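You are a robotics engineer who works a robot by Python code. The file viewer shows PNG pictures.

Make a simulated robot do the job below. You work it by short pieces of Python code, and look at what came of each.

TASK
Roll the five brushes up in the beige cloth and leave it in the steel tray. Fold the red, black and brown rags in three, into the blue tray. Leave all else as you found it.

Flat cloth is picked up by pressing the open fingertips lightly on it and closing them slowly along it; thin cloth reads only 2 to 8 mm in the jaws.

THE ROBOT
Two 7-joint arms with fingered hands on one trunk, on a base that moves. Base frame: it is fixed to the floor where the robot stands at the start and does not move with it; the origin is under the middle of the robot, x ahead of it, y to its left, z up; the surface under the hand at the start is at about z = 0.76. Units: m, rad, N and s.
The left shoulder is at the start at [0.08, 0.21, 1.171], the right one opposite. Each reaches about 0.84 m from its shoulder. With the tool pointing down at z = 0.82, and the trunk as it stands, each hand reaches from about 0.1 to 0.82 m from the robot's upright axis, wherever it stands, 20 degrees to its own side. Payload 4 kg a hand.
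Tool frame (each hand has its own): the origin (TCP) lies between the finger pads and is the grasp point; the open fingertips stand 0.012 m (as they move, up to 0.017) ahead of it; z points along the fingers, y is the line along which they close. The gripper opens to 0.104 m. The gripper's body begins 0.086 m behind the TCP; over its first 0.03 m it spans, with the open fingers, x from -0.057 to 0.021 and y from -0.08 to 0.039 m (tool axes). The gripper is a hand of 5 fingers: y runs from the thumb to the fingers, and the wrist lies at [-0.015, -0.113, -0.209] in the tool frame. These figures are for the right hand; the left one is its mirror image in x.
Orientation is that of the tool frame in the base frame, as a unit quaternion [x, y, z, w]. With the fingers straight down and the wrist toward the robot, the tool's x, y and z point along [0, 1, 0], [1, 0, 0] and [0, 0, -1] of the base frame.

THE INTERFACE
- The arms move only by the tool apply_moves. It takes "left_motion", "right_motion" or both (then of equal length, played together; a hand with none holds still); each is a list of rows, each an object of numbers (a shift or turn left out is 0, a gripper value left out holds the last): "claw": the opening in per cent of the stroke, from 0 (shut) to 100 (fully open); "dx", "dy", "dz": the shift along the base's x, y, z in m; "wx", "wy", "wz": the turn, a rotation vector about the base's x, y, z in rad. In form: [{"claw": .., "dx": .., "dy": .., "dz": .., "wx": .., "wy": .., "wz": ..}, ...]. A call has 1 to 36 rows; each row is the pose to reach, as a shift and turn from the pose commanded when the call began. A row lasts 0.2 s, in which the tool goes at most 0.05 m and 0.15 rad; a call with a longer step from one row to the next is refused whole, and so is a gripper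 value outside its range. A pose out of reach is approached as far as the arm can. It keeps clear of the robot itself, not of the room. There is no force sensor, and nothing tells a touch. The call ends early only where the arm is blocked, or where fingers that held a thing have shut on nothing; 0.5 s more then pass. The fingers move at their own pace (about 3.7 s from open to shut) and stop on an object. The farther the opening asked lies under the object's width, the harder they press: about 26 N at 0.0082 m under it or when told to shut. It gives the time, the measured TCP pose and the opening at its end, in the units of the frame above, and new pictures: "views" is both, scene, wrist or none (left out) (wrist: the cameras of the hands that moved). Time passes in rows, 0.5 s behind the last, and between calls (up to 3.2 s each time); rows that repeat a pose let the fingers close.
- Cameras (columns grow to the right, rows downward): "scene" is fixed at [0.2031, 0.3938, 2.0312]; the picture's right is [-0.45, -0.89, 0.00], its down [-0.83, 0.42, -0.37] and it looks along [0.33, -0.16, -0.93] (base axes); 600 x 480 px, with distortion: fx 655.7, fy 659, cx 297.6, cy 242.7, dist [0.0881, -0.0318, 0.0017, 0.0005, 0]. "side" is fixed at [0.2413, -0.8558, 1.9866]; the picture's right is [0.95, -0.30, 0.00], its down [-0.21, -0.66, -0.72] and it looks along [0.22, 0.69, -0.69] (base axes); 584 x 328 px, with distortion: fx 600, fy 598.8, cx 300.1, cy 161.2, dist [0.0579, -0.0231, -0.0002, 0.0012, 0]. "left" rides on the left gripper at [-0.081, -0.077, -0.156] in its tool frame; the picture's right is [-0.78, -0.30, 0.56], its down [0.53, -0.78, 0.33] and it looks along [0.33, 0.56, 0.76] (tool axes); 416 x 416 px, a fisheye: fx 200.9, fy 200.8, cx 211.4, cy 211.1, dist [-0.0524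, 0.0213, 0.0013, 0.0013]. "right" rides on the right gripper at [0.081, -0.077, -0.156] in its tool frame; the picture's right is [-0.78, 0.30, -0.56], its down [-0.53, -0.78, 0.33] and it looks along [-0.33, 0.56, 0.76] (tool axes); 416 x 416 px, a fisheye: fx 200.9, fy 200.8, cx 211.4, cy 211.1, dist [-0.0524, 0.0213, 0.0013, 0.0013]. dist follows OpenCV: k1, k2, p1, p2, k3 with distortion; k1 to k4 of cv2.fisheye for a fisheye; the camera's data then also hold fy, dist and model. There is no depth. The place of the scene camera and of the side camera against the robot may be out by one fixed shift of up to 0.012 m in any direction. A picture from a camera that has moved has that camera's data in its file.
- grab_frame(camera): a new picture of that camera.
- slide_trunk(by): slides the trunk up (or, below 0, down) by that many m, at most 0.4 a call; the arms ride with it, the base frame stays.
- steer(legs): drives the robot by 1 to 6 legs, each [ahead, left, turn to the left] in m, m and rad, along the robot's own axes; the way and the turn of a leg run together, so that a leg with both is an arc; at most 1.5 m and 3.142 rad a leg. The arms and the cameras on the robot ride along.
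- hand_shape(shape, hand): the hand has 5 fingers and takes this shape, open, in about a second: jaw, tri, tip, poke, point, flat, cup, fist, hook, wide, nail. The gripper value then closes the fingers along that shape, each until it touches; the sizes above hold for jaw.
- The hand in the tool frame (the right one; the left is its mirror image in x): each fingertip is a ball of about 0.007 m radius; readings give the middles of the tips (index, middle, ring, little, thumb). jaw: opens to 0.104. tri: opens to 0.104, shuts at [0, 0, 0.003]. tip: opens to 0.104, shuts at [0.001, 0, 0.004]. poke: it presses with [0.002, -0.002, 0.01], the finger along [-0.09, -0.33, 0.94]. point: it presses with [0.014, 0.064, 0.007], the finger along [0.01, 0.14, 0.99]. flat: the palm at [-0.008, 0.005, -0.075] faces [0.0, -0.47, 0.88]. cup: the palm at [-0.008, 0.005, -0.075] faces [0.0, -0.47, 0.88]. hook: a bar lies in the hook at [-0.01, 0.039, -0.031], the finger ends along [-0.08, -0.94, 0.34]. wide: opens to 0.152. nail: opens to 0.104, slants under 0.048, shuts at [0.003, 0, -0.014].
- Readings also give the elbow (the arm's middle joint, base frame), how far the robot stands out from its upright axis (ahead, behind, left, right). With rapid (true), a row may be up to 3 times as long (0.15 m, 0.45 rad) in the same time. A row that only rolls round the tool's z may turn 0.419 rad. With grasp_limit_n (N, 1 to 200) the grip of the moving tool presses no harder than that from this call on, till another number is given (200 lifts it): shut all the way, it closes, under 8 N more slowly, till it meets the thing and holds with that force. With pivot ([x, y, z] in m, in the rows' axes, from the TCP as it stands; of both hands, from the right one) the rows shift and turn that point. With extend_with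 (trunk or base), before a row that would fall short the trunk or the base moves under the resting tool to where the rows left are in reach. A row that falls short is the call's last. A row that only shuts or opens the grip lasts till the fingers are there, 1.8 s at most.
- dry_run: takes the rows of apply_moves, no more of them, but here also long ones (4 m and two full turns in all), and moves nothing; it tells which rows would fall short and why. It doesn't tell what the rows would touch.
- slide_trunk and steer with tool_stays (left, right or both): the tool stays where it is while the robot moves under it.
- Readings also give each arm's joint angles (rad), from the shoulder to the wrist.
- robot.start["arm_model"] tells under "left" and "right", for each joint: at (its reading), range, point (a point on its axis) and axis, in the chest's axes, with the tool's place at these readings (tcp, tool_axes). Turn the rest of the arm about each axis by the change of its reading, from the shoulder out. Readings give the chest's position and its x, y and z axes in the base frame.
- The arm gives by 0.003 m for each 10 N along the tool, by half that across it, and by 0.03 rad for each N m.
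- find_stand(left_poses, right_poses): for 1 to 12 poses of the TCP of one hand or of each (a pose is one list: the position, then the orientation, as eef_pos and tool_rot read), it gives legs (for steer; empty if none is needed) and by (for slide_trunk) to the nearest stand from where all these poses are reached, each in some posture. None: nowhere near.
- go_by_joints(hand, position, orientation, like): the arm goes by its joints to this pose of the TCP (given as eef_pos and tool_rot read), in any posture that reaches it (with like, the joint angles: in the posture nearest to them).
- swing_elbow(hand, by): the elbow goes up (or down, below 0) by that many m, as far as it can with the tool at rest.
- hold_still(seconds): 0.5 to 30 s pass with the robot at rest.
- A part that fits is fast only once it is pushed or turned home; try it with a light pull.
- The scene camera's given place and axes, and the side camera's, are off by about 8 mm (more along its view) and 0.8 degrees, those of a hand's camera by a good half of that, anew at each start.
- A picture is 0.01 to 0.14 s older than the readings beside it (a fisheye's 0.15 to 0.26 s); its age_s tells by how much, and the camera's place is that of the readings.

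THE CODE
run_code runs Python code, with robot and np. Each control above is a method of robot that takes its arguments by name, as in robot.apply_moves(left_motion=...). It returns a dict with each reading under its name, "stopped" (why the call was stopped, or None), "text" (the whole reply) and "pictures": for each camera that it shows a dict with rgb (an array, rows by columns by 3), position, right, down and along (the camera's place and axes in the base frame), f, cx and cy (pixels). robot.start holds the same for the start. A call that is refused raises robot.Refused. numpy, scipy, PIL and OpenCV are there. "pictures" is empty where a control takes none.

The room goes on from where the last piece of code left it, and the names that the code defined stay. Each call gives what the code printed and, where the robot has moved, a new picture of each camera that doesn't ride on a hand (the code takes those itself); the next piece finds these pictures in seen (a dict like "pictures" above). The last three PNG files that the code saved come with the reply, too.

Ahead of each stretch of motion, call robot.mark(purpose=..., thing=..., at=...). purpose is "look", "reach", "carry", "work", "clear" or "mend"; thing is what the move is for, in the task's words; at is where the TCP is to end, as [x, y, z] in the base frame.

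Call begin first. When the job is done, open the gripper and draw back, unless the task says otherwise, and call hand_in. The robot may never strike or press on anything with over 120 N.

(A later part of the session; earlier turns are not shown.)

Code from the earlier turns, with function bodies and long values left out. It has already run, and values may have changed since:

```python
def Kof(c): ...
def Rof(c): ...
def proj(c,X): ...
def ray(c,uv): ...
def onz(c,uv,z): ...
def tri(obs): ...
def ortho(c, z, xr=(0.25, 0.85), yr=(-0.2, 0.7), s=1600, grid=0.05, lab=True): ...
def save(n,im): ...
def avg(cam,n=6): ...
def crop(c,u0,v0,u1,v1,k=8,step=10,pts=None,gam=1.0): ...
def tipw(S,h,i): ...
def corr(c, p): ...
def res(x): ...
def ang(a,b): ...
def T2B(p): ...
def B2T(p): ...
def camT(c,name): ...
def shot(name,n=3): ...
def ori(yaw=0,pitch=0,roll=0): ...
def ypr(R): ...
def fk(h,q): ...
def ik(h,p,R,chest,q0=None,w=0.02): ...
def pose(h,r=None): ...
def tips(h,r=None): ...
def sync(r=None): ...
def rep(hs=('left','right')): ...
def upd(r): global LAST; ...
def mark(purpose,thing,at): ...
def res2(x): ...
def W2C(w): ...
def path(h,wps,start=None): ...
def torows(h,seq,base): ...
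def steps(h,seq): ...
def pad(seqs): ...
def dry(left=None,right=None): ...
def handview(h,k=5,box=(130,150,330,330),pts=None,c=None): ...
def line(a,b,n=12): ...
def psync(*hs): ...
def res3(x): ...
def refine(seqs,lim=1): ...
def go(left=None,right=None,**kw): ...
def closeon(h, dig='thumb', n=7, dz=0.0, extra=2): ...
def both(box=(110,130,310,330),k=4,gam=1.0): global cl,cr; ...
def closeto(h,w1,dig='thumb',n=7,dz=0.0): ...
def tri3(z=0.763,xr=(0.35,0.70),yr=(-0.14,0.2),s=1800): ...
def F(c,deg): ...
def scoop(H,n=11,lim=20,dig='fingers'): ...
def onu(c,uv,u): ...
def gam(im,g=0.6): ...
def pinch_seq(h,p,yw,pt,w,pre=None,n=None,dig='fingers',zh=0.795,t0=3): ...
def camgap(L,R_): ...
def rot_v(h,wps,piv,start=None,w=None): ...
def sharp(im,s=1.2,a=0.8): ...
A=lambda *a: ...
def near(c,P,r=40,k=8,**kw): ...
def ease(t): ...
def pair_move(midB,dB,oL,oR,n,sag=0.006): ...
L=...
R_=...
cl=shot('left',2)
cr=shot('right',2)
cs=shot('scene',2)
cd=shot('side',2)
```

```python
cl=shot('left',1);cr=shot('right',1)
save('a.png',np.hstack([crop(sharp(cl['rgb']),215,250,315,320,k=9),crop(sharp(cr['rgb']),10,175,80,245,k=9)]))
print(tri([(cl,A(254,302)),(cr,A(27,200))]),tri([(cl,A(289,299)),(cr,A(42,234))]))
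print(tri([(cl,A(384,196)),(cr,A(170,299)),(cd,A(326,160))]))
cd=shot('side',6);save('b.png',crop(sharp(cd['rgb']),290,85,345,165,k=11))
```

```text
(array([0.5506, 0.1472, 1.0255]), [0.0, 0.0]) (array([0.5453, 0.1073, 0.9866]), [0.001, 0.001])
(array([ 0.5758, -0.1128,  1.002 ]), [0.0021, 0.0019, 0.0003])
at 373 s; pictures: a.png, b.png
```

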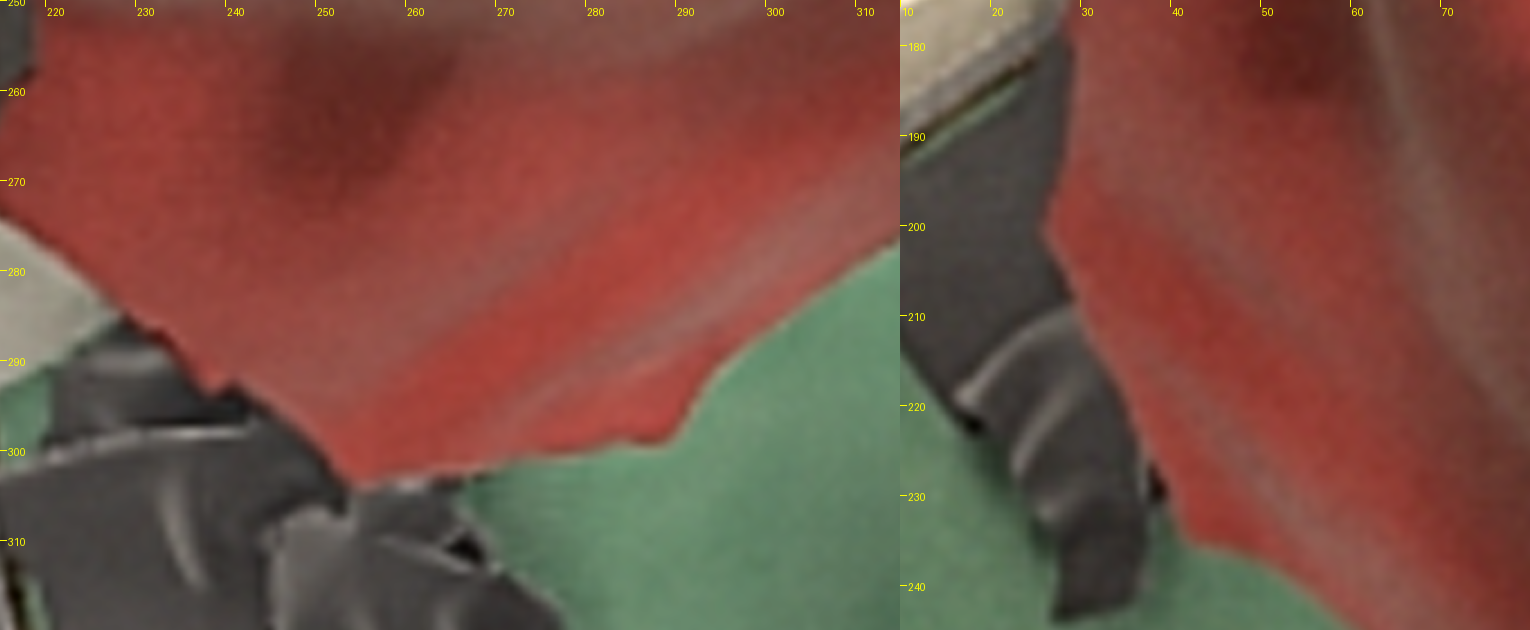

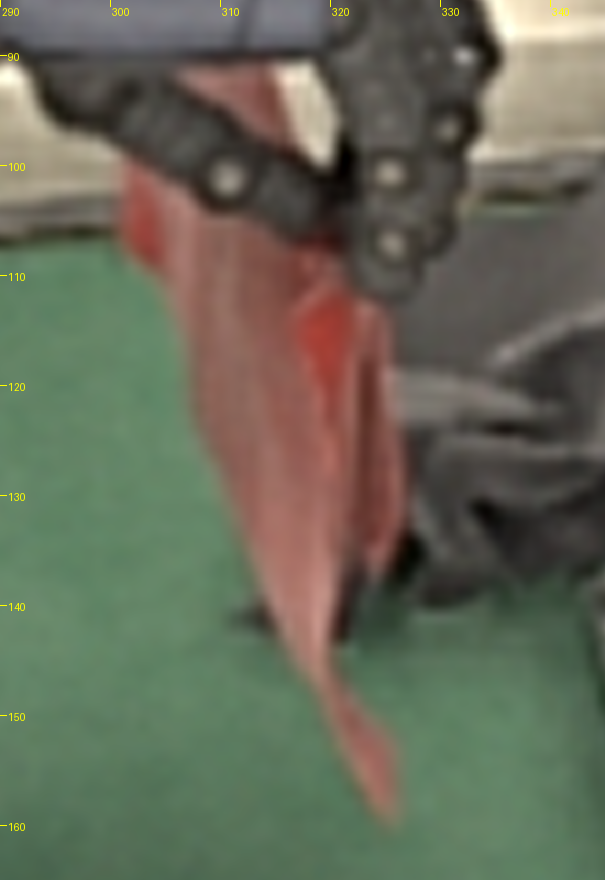

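```python
mark('carry','red rag',(0.762,0.124,1.285))
S={}
for h,v,yw in(('left',0.124,-6),('right',-0.085,6)):
    S[h]=path(h,[(4,(0.635,v,1.185),(yw,-30),None),(8,(0.705,v,1.197),(yw,-33),None),(14,(0.755,v,1.255),(yw,-36),None),(18,(0.760,v,1.290),(yw,-38),None)])
print(camgap(S['left'],S['right']));dry(**S)
```

```text
0.07546685759225255
{'left': array([0.027, 0.047]), 'right': array([0.027, 0.047])} 18
every row is in reach
left fingertips at the last pose, as now bent (base frame): [[0.83, 0.274, 1.293], [0.833, 0.291, 1.292], [0.831, 0.308, 1.292], [0.831, 0.325, 1.303], [0.819, 0.283, 1.286]]
right fingertips at the last pose, as now bent (base frame): [[0.796, 0.083, 1.294], [0.793, 0.067, 1.293], [0.788, 0.049, 1.293], [0.781, 0.036, 1.304], [0.783, 0.08, 1.287]]
at 373 s; pictures: scene, side
```

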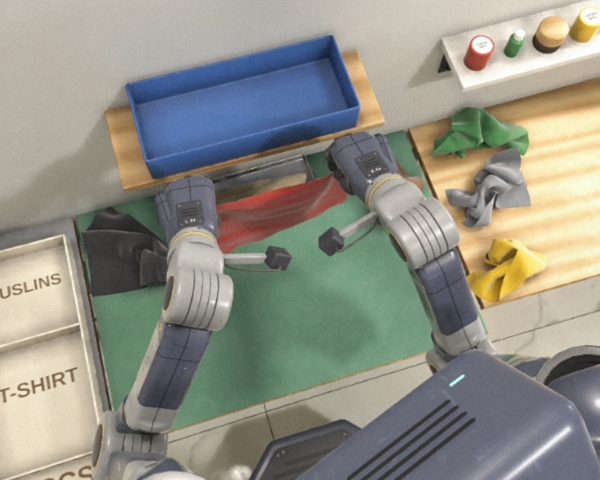

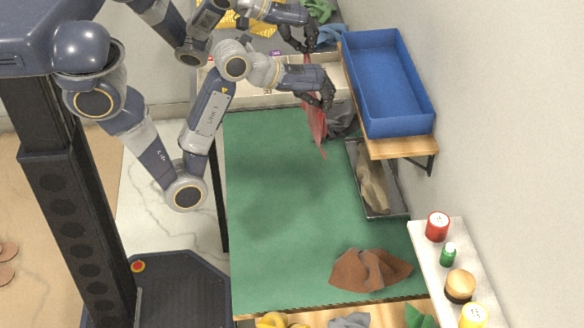

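```python
ok=go(**S,grasp_limit_n=12)
cl=shot('left',1);cr=shot('right',1);cs=shot('scene',2);cd=shot('side',2)
save('c.png',np.hstack([crop(cl,160,90,416,376,k=3.2,step=20),crop(cr,0,90,256,376,k=3.2,step=20)]))
save('b.png',np.hstack([near(cs,(0.73,0.02,1.17),120,3.3,step=20),near(cd,(0.73,0.02,1.17),72,5.5,step=20)]))
```

```text
left [0.7603 0.1243 1.2904] ypr [ -6.1 -37.9   0.3] w 0.0022 err [0.3 0.3 0.4] q [ 0.26  1.12 -0.64  1.48  0.18 -1.14  0.47] elb [0.39 0.31 1.17]
right [ 0.7605 -0.0841  1.2906] ypr [  5.8 -38.1   0.4] w 0.0062 err [0.5 0.9 0.6] q [-0.04  1.01 -0.19  1.47  0.02 -1.16  0.16] elb [ 0.38 -0.18  1.14]
wall 20s clock 377.0
at 378 s; pictures: scene, side, c.png, b.png
```

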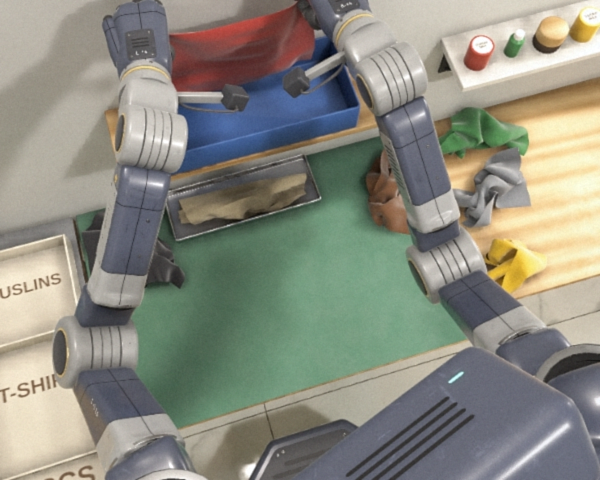

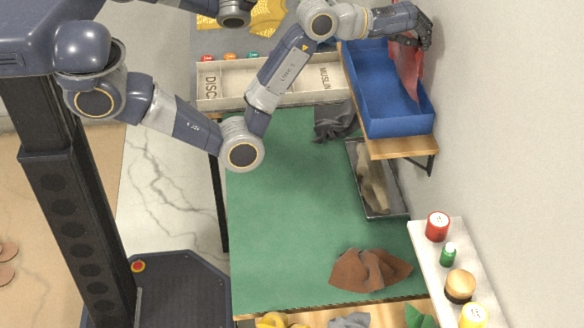

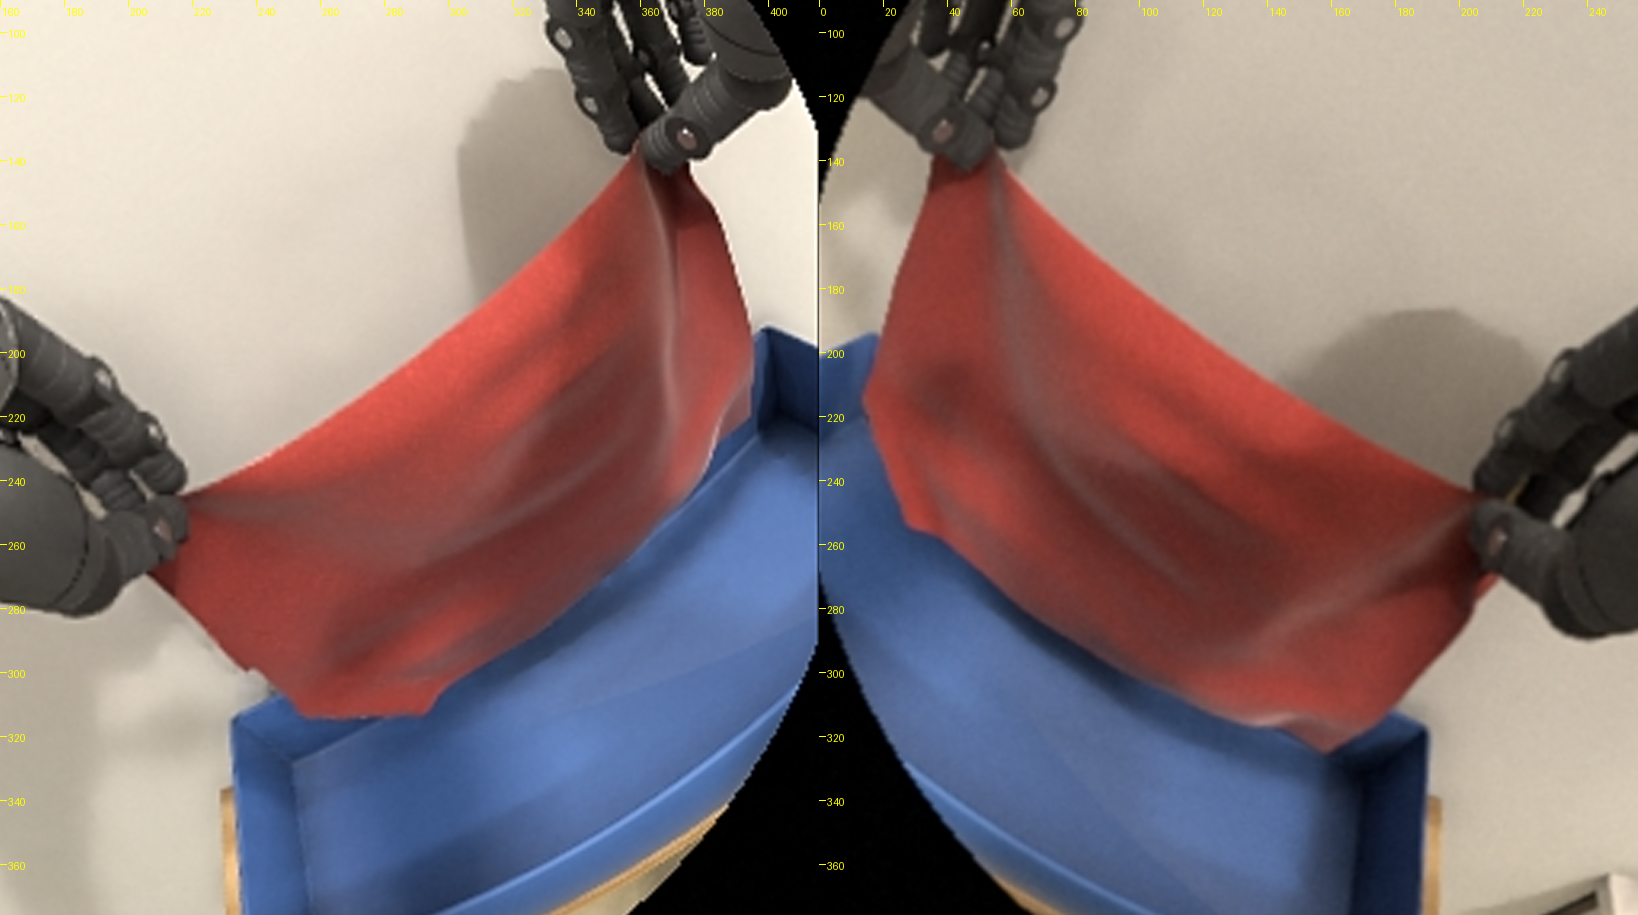

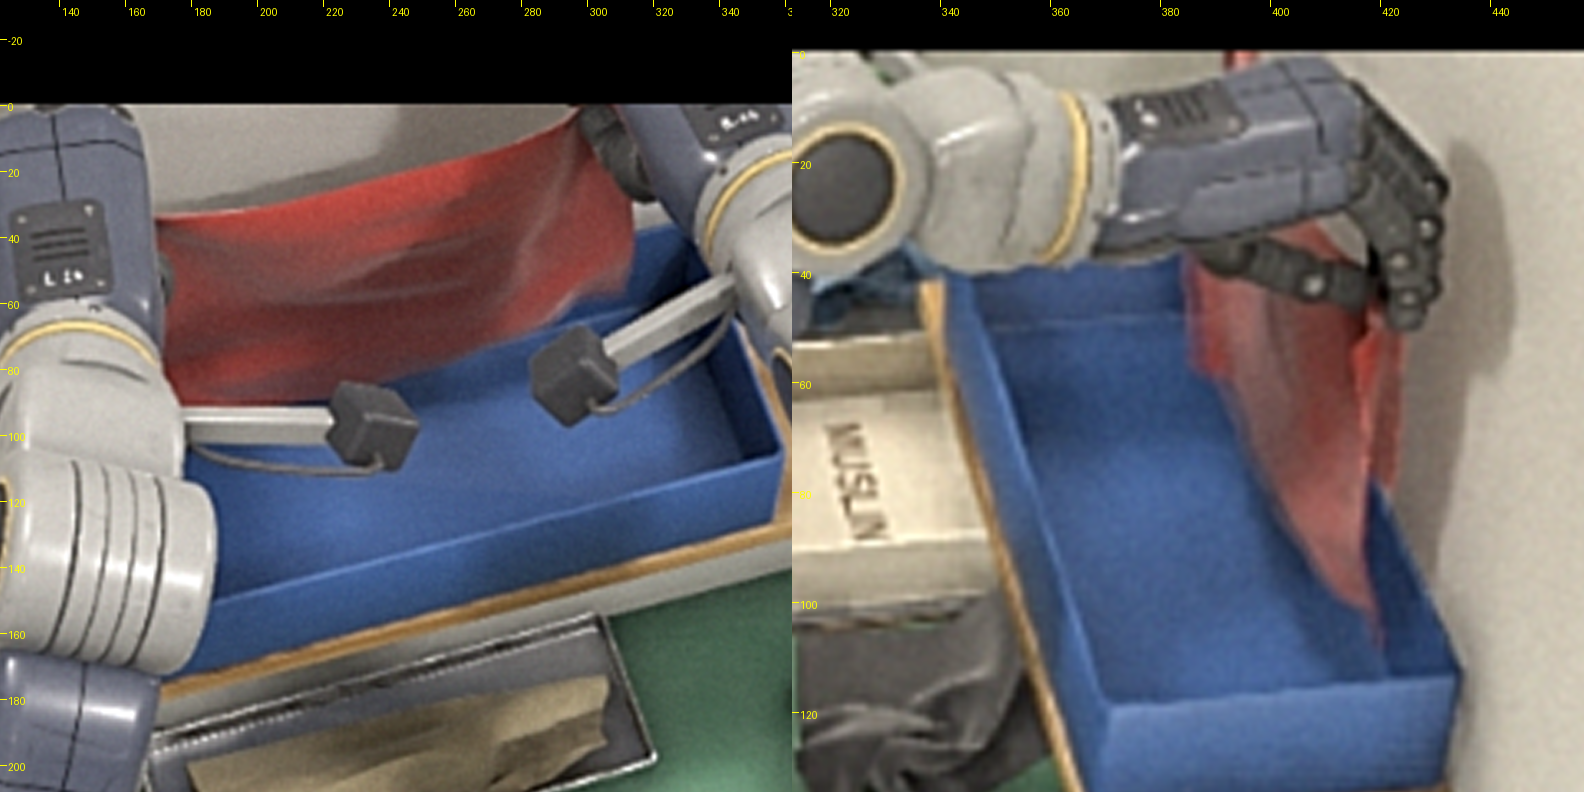

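```python
print('floor FR',tri([(cl,A(397,223)),(cr,A(170,331)),(cd,A(422,113))]))
print('floor FL',onu(cl,(251.5,328),0.798), tri([(cl,A(251.5,328)),(cd,A(385,47))]))
print('rim FR',tri([(cl,A(400,192.5)),(cr,A(190,318))]))
print('bot L',tri([(cl,A(292,313)),(cr,A(28,254))]),'bot R',tri([(cl,A(394.5,220)),(cr,A(158.5,324.5)),(cd,A(420,108))]))
print('A right corner',tri([(cd,A(422,79)),(cr,A(204,284))]),'A left',onu(cl,(237,299),0.775))
```

```text
floor FR (array([ 0.782 , -0.1206,  1.1235]), [0.0095, 0.0106, 0.0052])
floor FL [0.798  0.1883 1.0941] (array([0.7762, 0.1757, 1.1111]), [0.0071, 0.0071])
rim FR (array([ 0.8048, -0.1526,  1.1435]), [0.001, 0.001])
bot L (array([0.7483, 0.1   , 1.139 ]), [0.0048, 0.0048]) bot R (array([ 0.7811, -0.1076,  1.1299]), [0.0008, 0.0037, 0.0031])
A right corner (array([ 0.7781, -0.1166,  1.2279]), [0.0095, 0.0095]) A left [0.775  0.1516 1.1976]
at 378 s; pictures: none, as the robot has not moved
```

```python
mark('work','red rag',(0.672,0.126,1.185))
S={}
for h,v,yw in(('left',0.126,-6),('right',-0.086,6)):
    S[h]=path(h,[(3,(0.763,v,1.256),(yw,-36),None),(10,(0.697,v,1.196),(yw,-30),None),(14,(0.672,v,1.185),(yw,-27),None)])
dry(**S)
ok=go(**S,grasp_limit_n=12)
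cl=shot('left',1);cr=shot('right',1);cs=shot('scene',2);cd=shot('side',3)
save('c.png',np.hstack([crop(cl,160,90,416,346,k=3.2,step=20),crop(cr,0,90,256,346,k=3.2,step=20)]))
save('b.png',np.hstack([near(cs,(0.73,0.02,1.12),120,3.3,step=20),near(cd,(0.73,0.02,1.12),60,6.6,step=20)]))
save('a.png',np.hstack([ortho(c,1.095,(0.64,0.83),(-0.17,0.21),2000,0.02) for c in(cs,cd)]))
```

```text
{'left': array([0.015, 0.017]), 'right': array([0.015, 0.017])} 14
every row is in reach
left fingertips at the last pose, as now bent (base frame): [[0.744, 0.292, 1.186], [0.747, 0.309, 1.185], [0.745, 0.326, 1.186], [0.747, 0.342, 1.199], [0.732, 0.301, 1.182]]
right fingertips at the last pose, as now bent (base frame): [[0.71, 0.097, 1.187], [0.707, 0.081, 1.186], [0.701, 0.064, 1.188], [0.696, 0.05, 1.199], [0.696, 0.094, 1.183]]
left [0.6722 0.126  1.1853] ypr [ -5.8 -27.   -0.1] w 0.0022 err [ 0.2 -0.   0.3] q [ 0.34  0.83 -0.73  1.78  0.13 -1.34  0.47] elb [0.33 0.31 1.11]
right [ 0.6723 -0.0854  1.1853] ypr [  5.8 -27.2   0.3] w 0.0062 err [0.3 0.6 0.3] q [-0.03  0.7  -0.22  1.77 -0.01 -1.34  0.17] elb [ 0.31 -0.19  1.08]
wall 16s clock 381.9
Traceback (most recent call last):
  File "code127", line 9, in <module>
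    save('b.png',np.hstack([near(cs,(0.73,0.02,1.12),120,3.3,step=20),near(cd,(0.73,0.02,1.12),60,6.6,step=20)]))
                 ~~~~~~~~~^^^^^^^^^^^^^^^^^^^^^^^^^^^^^^^^^^^^^^^^^^^^^^^^^^^^^^^^^^^^^^^^^^^^^^^^^^^^^^^^^^^^^^
ValueError: all the input array dimensions except for the concatenation axis must match exactly, but along dimension 0, the array at index 0 has size 792 and the array at index 1 has size 791
at 382 s; pictures: scene, side, c.png
```

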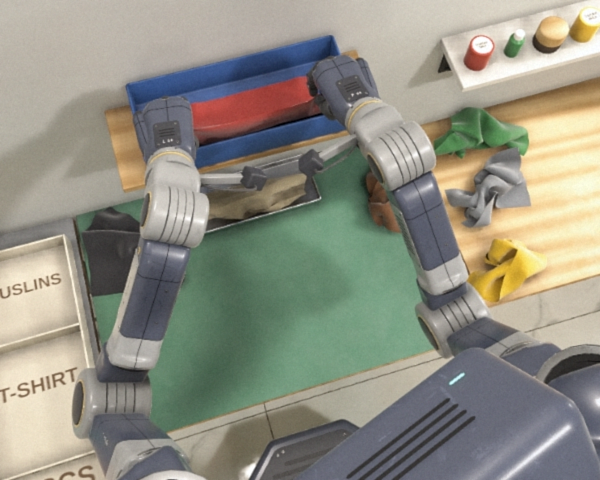

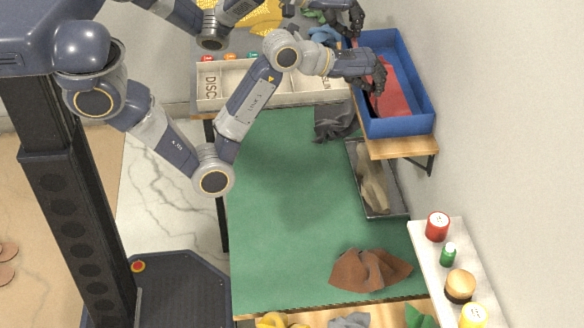

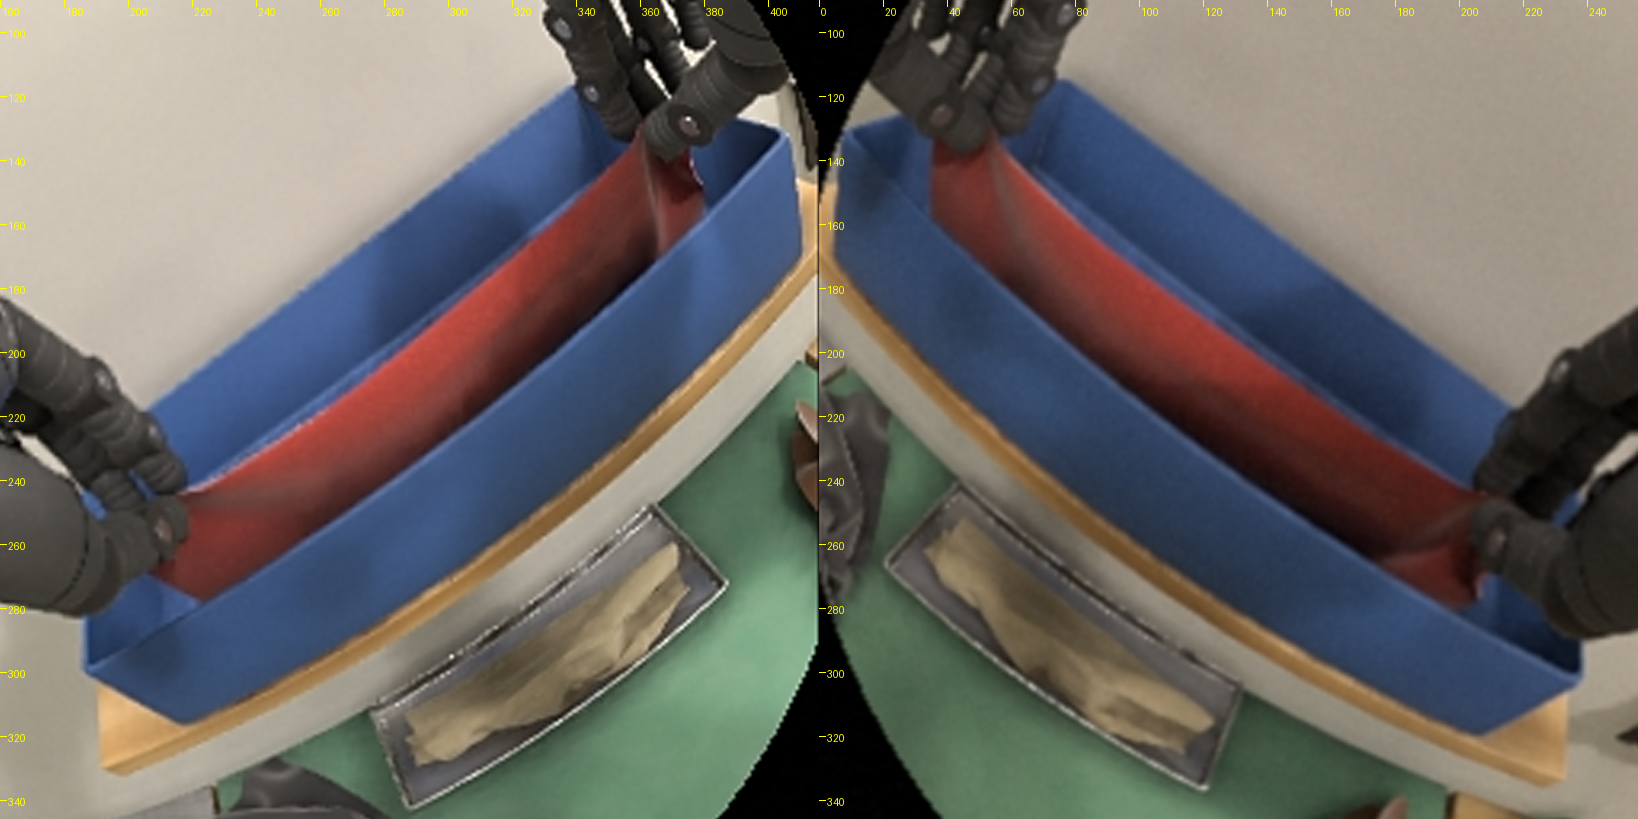

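```python
def hs(ims):
    H=min(i.shape[0] for i in ims);return np.hstack([i[:H] for i in ims])
save('b.png',hs([near(cs,(0.73,0.02,1.12),120,3.3,step=20),near(cd,(0.73,0.02,1.12),60,6.6,step=20)]))
save('a.png',np.hstack([ortho(c,1.095,(0.64,0.83),(-0.17,0.21),2000,0.02) for c in(cs,cd)]))
```

```text
at 382 s; pictures: b.png, a.png
```

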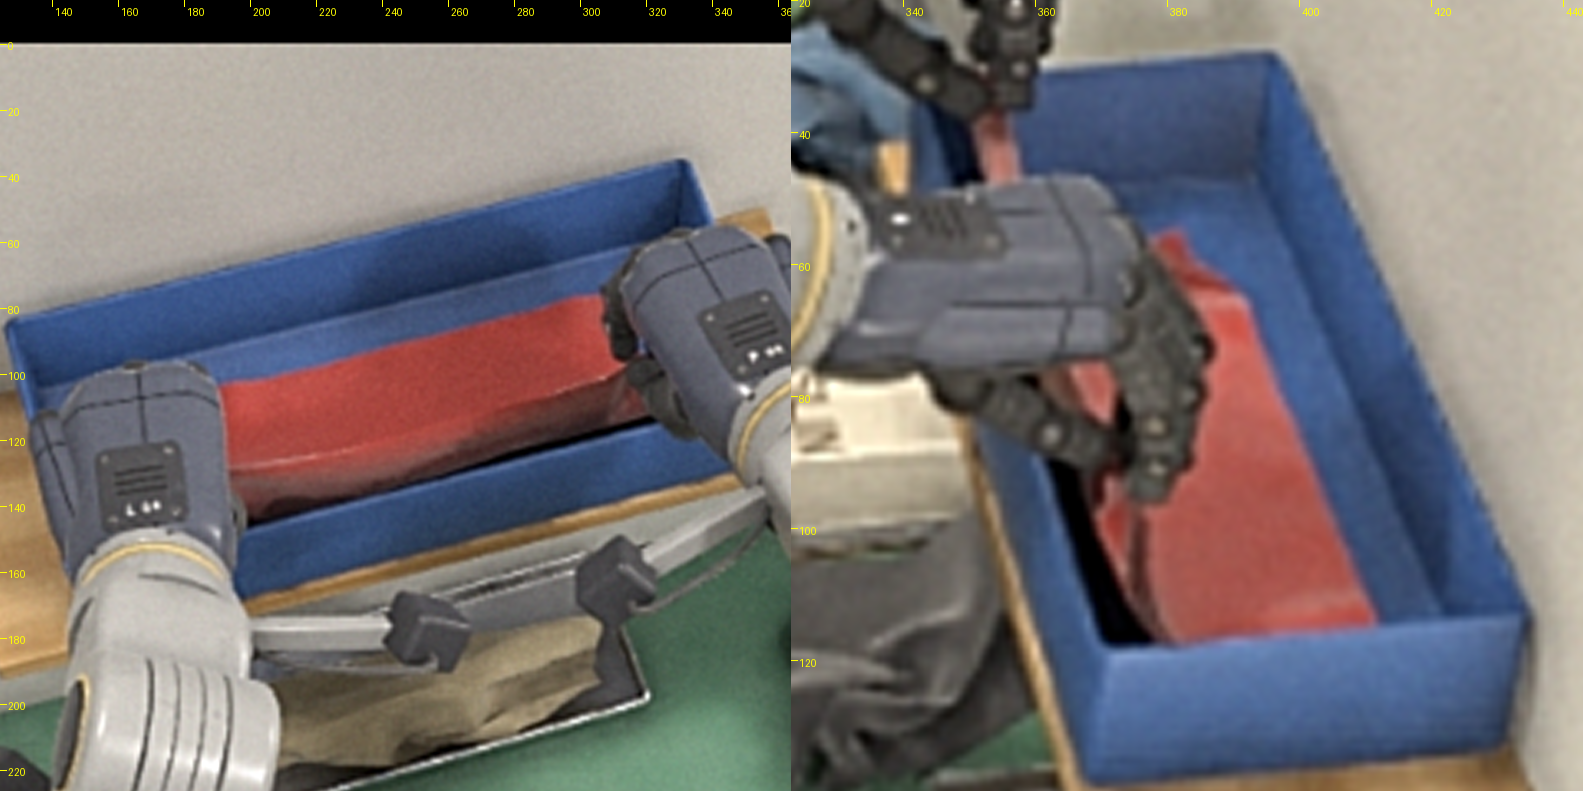

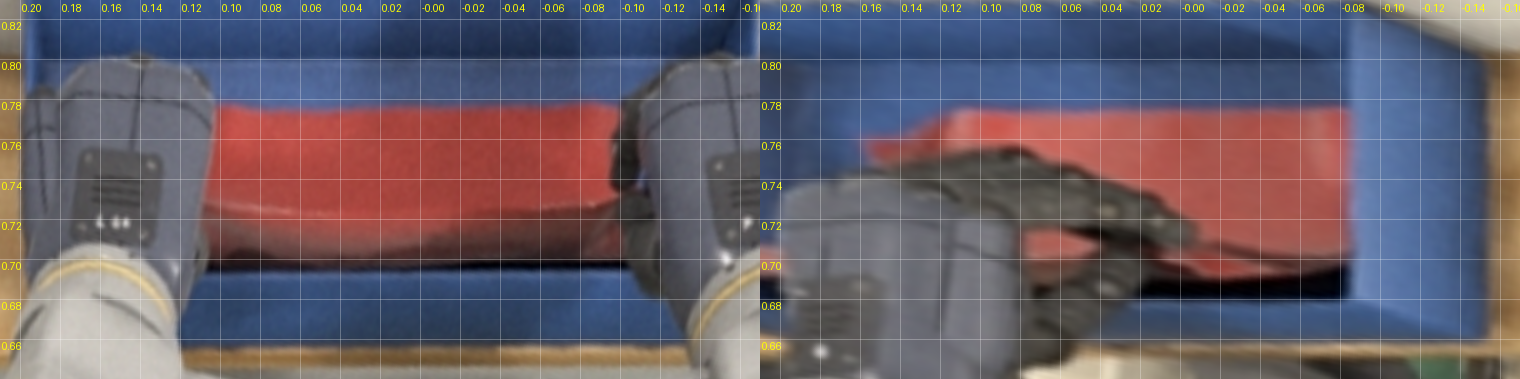

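```python
mark('work','red rag',(0.759,0.126,1.119))
S={}
for h,v,yw in(('left',0.126,-6),('right',-0.086,6)):
    S[h]=path(h,[(4,(0.700,v,1.170),(yw,-26),None),(9,(0.738,v,1.142),(yw,-26),None),(14,(0.759,v,1.119),(yw,-26),None)])
ok=go(**S,grasp_limit_n=12)
cl=shot('left',1);cr=shot('right',1);cs=shot('scene',2);cd=shot('side',3)
save('c.png',np.hstack([crop(cl,160,90,416,346,k=3.2,step=20),crop(cr,0,90,256,346,k=3.2,step=20)]))
save('b.png',hs([near(cs,(0.73,0.02,1.12),120,3.3,step=20),near(cd,(0.73,0.02,1.12),60,6.6,step=20)]))
save('a.png',np.hstack([ortho(c,1.103,(0.64,0.83),(-0.14,0.18),1700,0.02) for c in(cs,cl,cr)]))
```

```text
left [0.7594 0.1263 1.1194] ypr [ -6.  -26.1   0.1] w 0.0022 err [0.4 0.3 0.4] q [ 0.28  0.87 -0.73  1.38  0.14 -1.    0.46] elb [0.34 0.3  1.11]
right [ 0.7593 -0.0858  1.1201] ypr [  5.9 -26.1   0.1] w 0.0062 err [0.3 0.2 1.1] q [-0.03  0.76 -0.2   1.36  0.   -1.02  0.15] elb [ 0.33 -0.19  1.09]
wall 16s clock 385.2
at 385 s; pictures: scene, side, c.png, b.png, a.png
```

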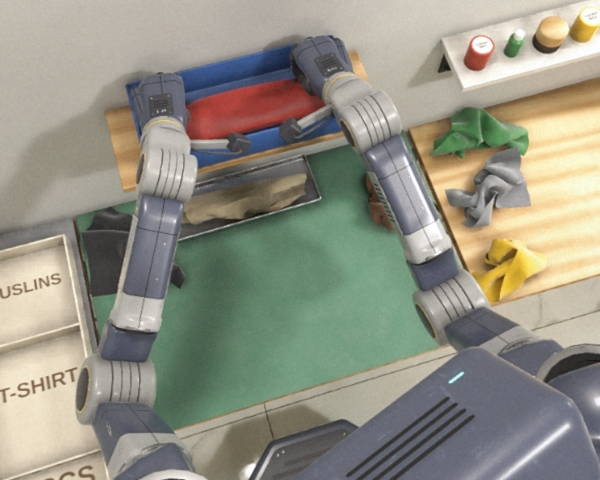

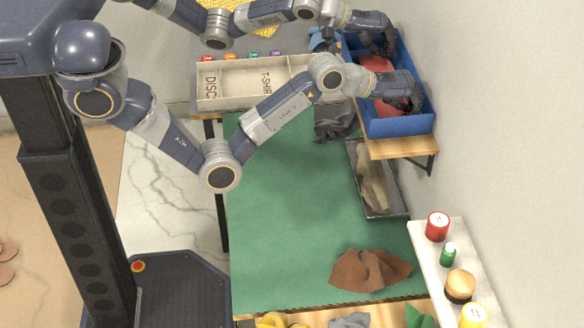

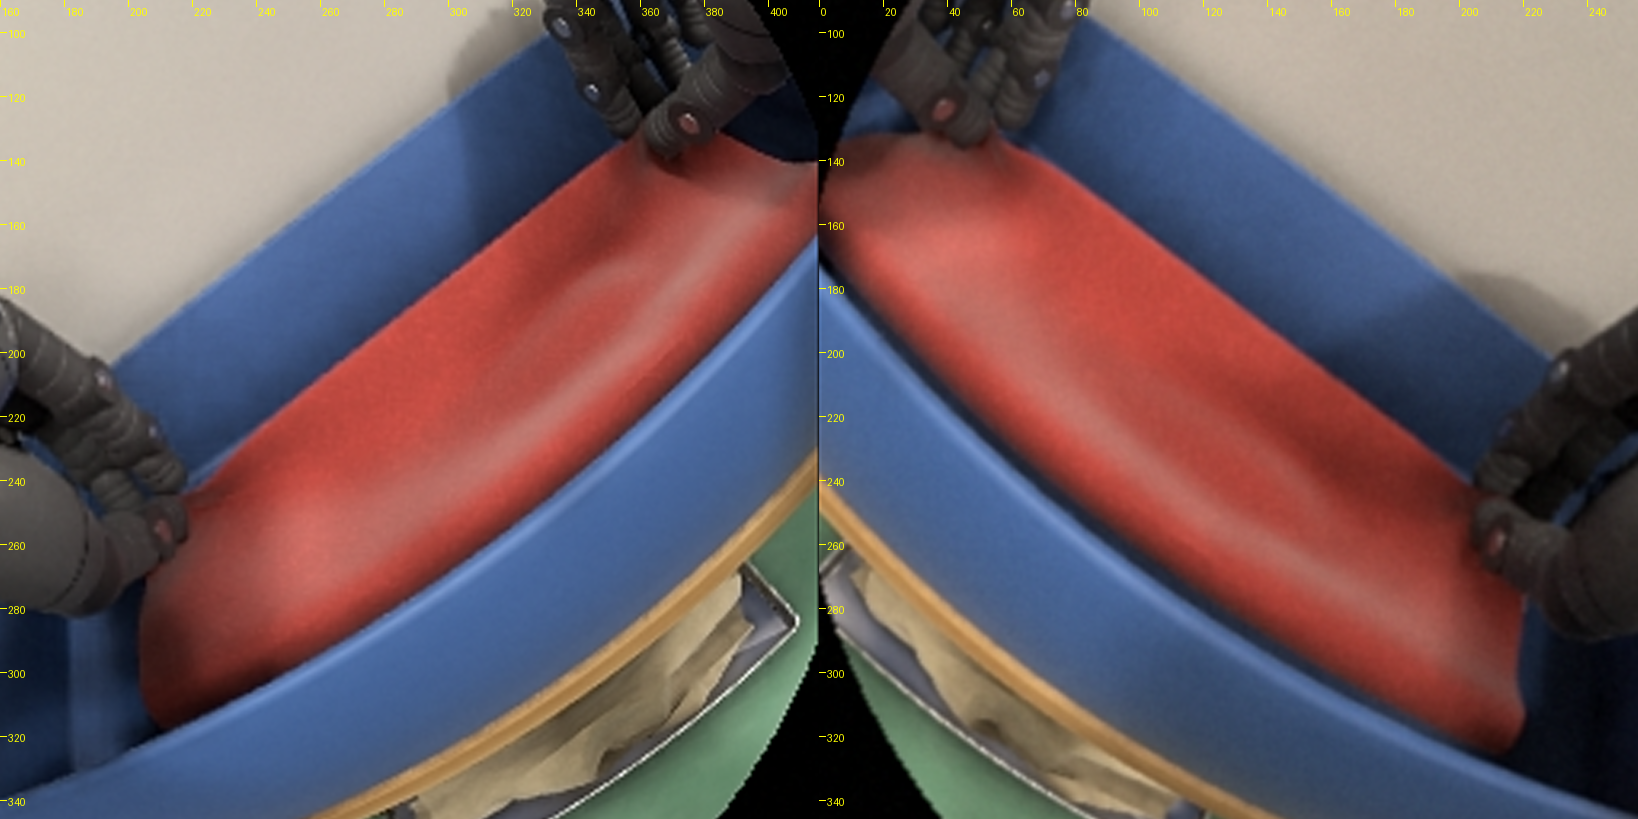

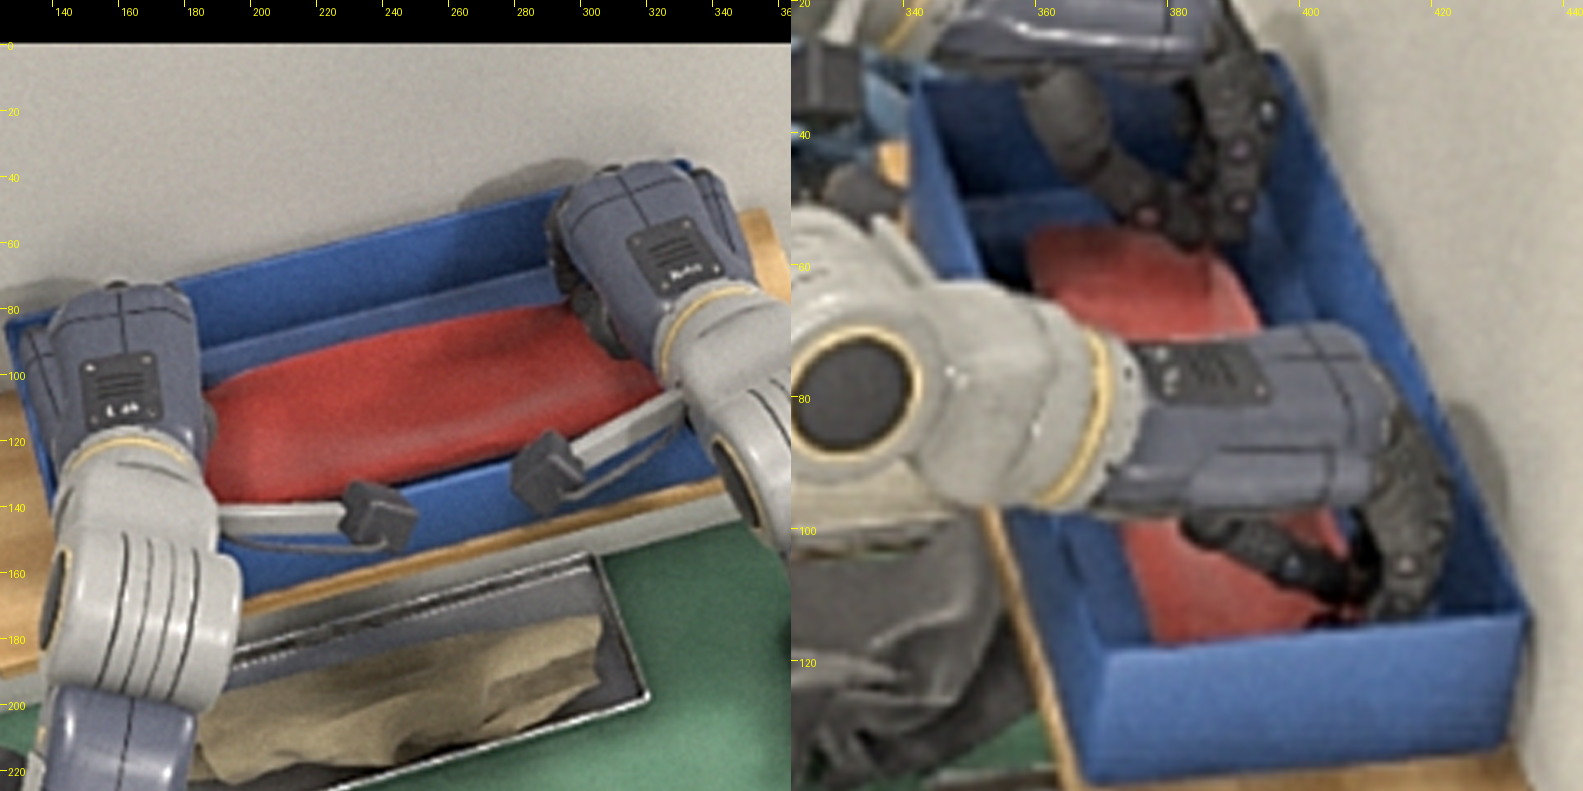

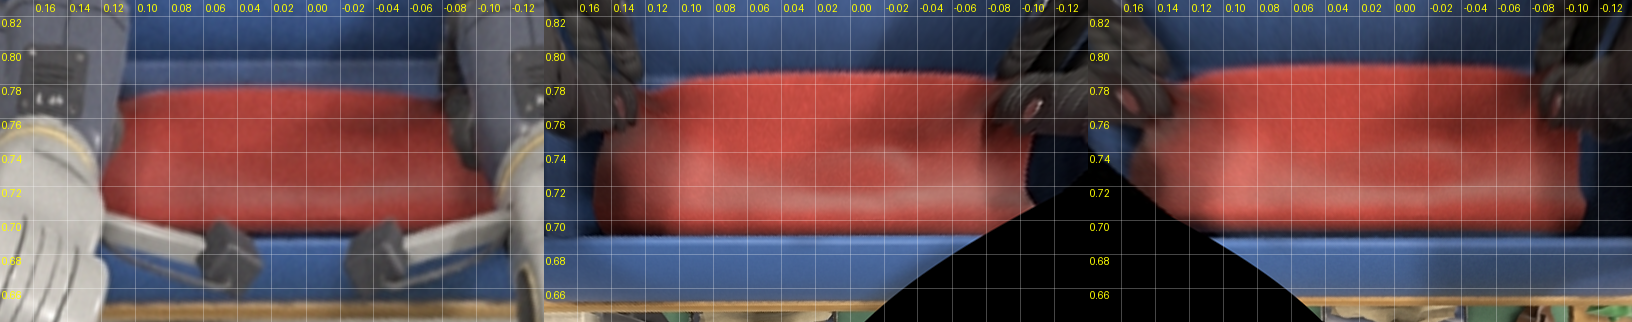

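```python
mark('clear','red rag',(0.62,0.14,1.21))
S={}
for h,v,yw in(('left',0.126,-6),('right',-0.086,6)):
    S[h]=path(h,[(4,(0.759,v,1.119),(yw,-26),0.020),(7,(0.757,v,1.150),None,0.026),(10,(0.735,v,1.195),None,0.035),(15,(0.62,v+0.012*np.sign(v),1.21),(yw,-24),0.042)])
ok=go(**S)
cl=shot('left',3);cr=shot('right',3);cs=shot('scene',4);cd=shot('side',4)
save('c.png',np.hstack([crop(cl,160,90,416,346,k=3.2,step=20),crop(cr,0,90,256,346,k=3.2,step=20)]))
save('b.png',hs([near(cs,(0.73,0.02,1.12),120,3.3,step=20),near(cd,(0.73,0.02,1.12),60,6.6,step=20)]))
save('a.png',np.hstack([ortho(c,1.103,(0.64,0.83),(-0.14,0.18),2400,0.02) for c in(cs,cd)]))
```

```text
left [0.6197 0.1381 1.2113] ypr [ -5.9 -24.1  -0.1] w 0.0409 err [-0.3  0.1  1.3] q [ 0.38  0.87 -0.71  1.96  0.22 -1.57  0.48] elb [0.34 0.33 1.12]
right [ 0.6203 -0.0978  1.2109] ypr [  5.7 -23.9   0.1] w 0.0418 err [0.3 0.2 0.9] q [-0.    0.74 -0.22  1.94  0.02 -1.6   0.16] elb [ 0.32 -0.19  1.08]
wall 15s clock 390.1
at 390 s; pictures: scene, side, c.png, b.png, a.png
```

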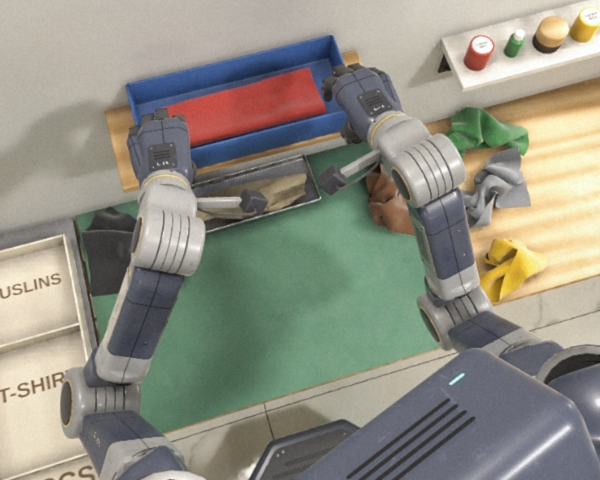

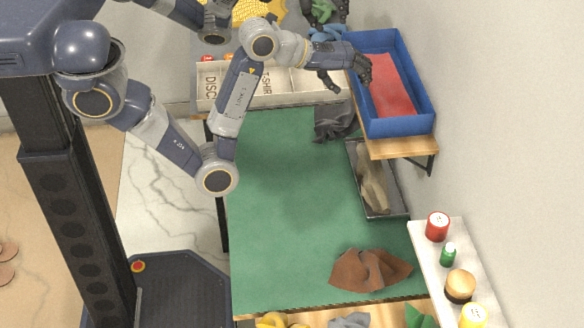

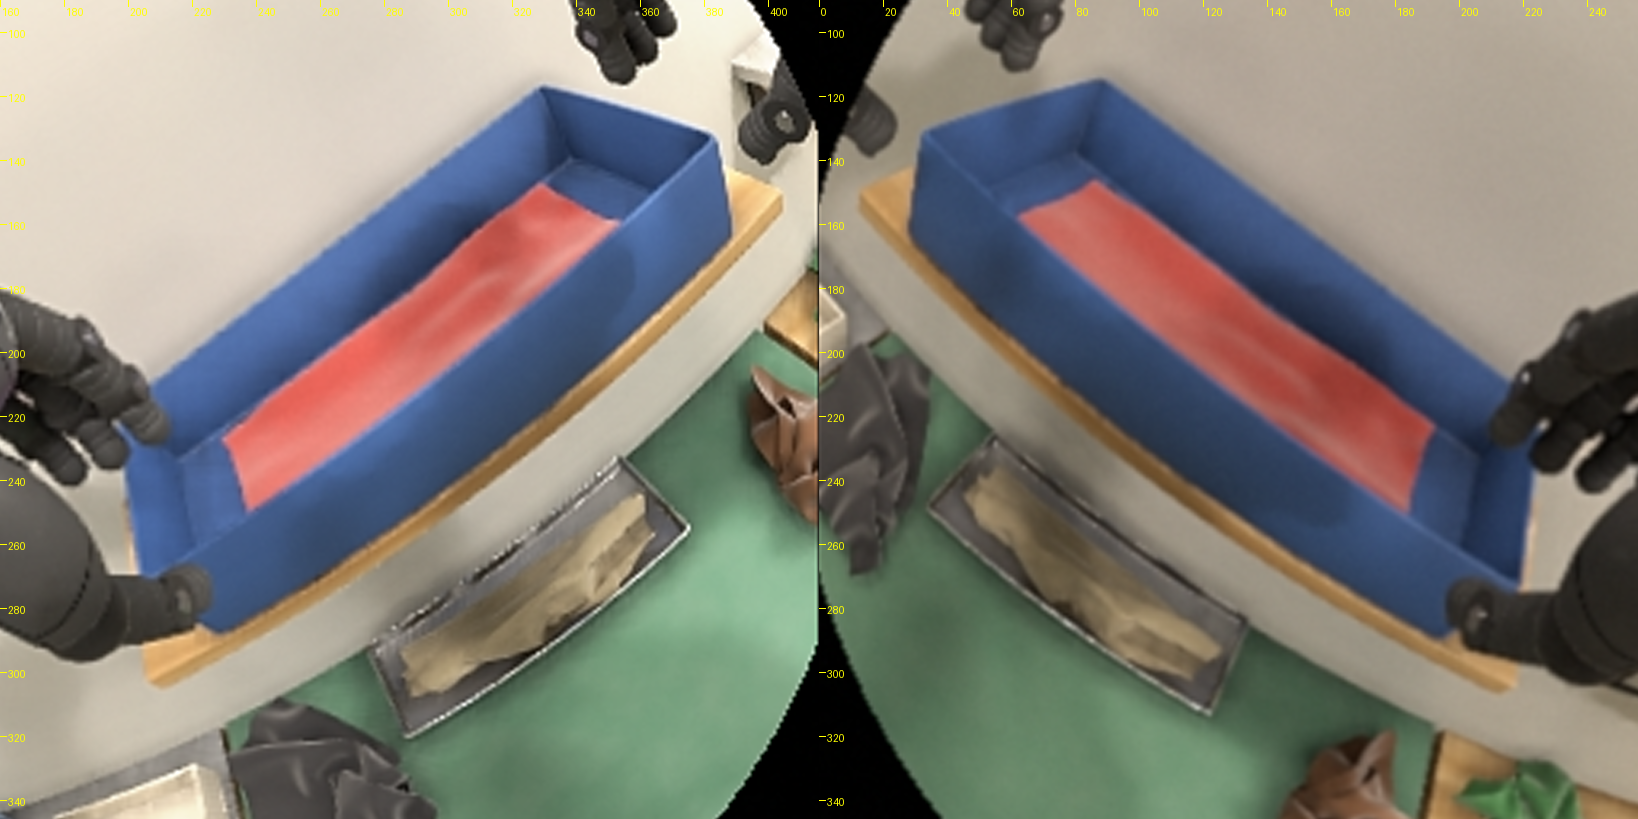

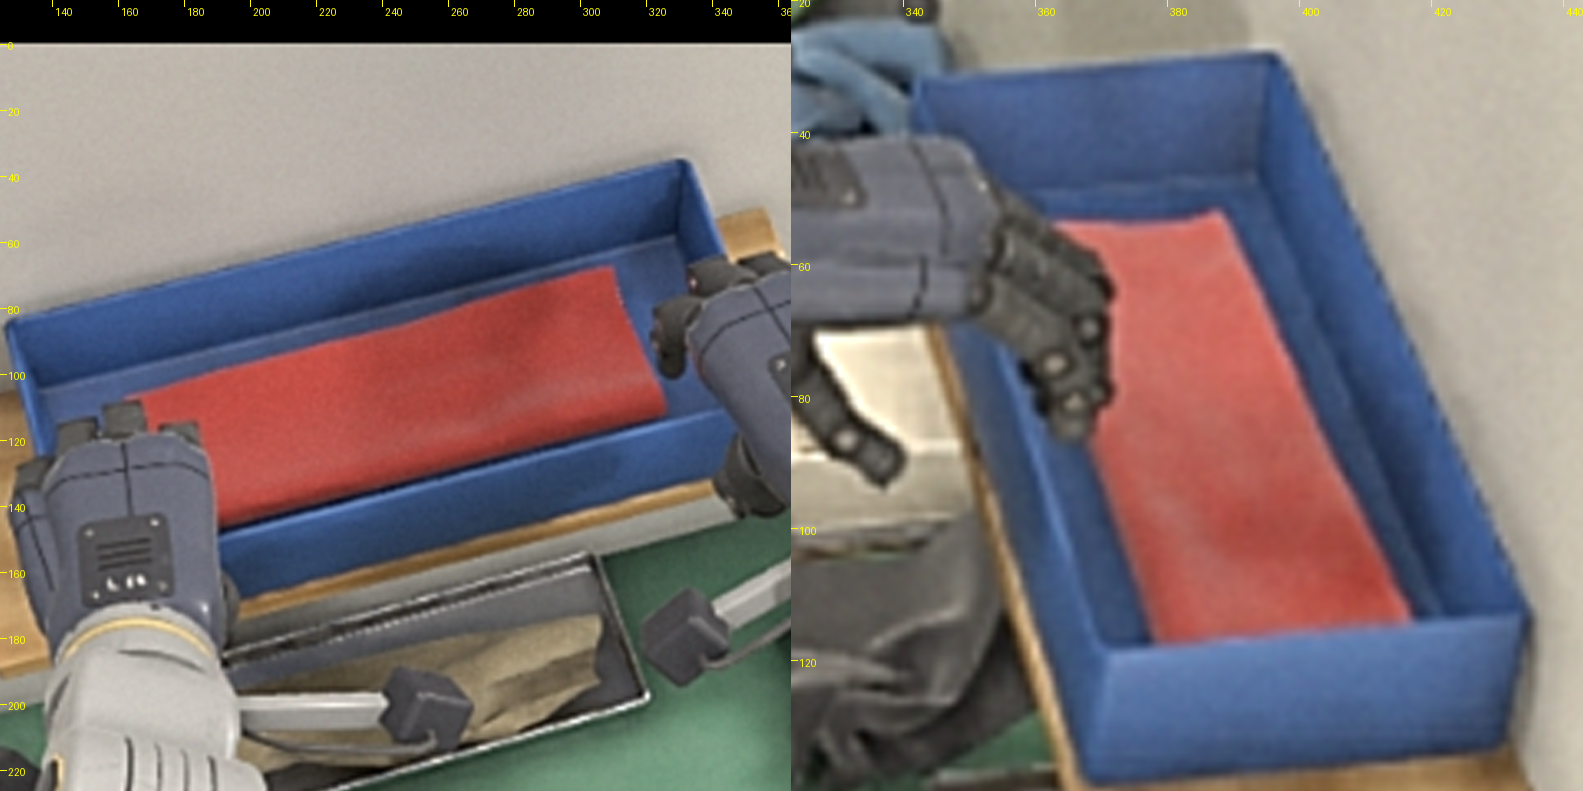

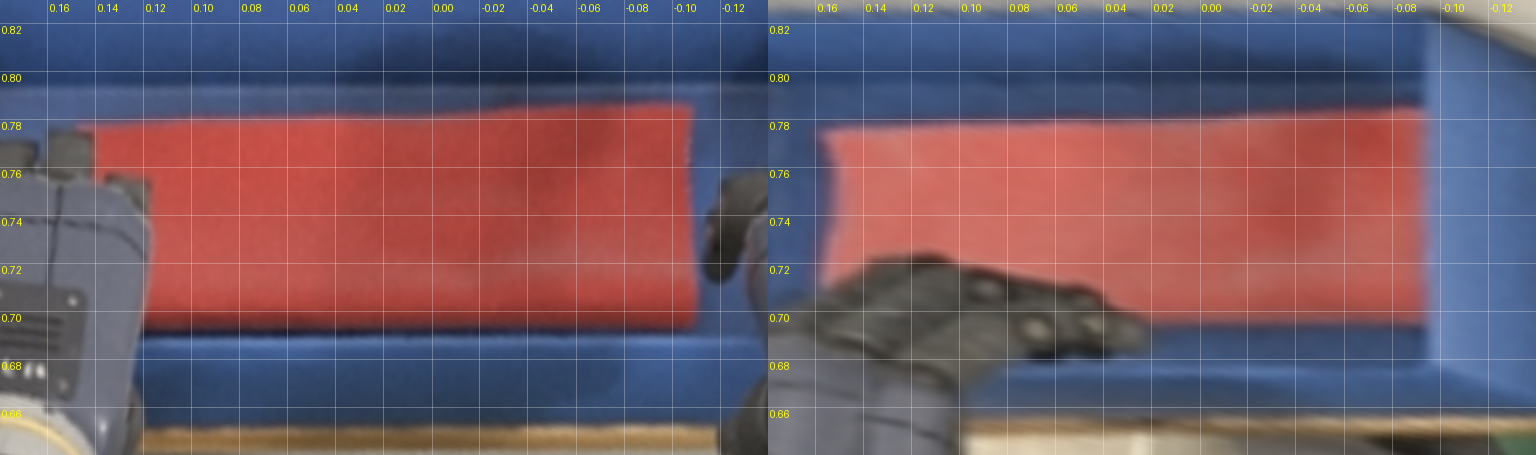

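```python
import inspect
cs=shot('scene',4); cd=shot('side',4)
save('a.png',hs([ortho(cs,0.765,(0.5,0.85),(0.12,0.47),2000,0.05),ortho(cd,0.765,(0.5,0.85),(0.12,0.47),2000,0.05)]))
```

```text
at 390 s; pictures: a.png
```

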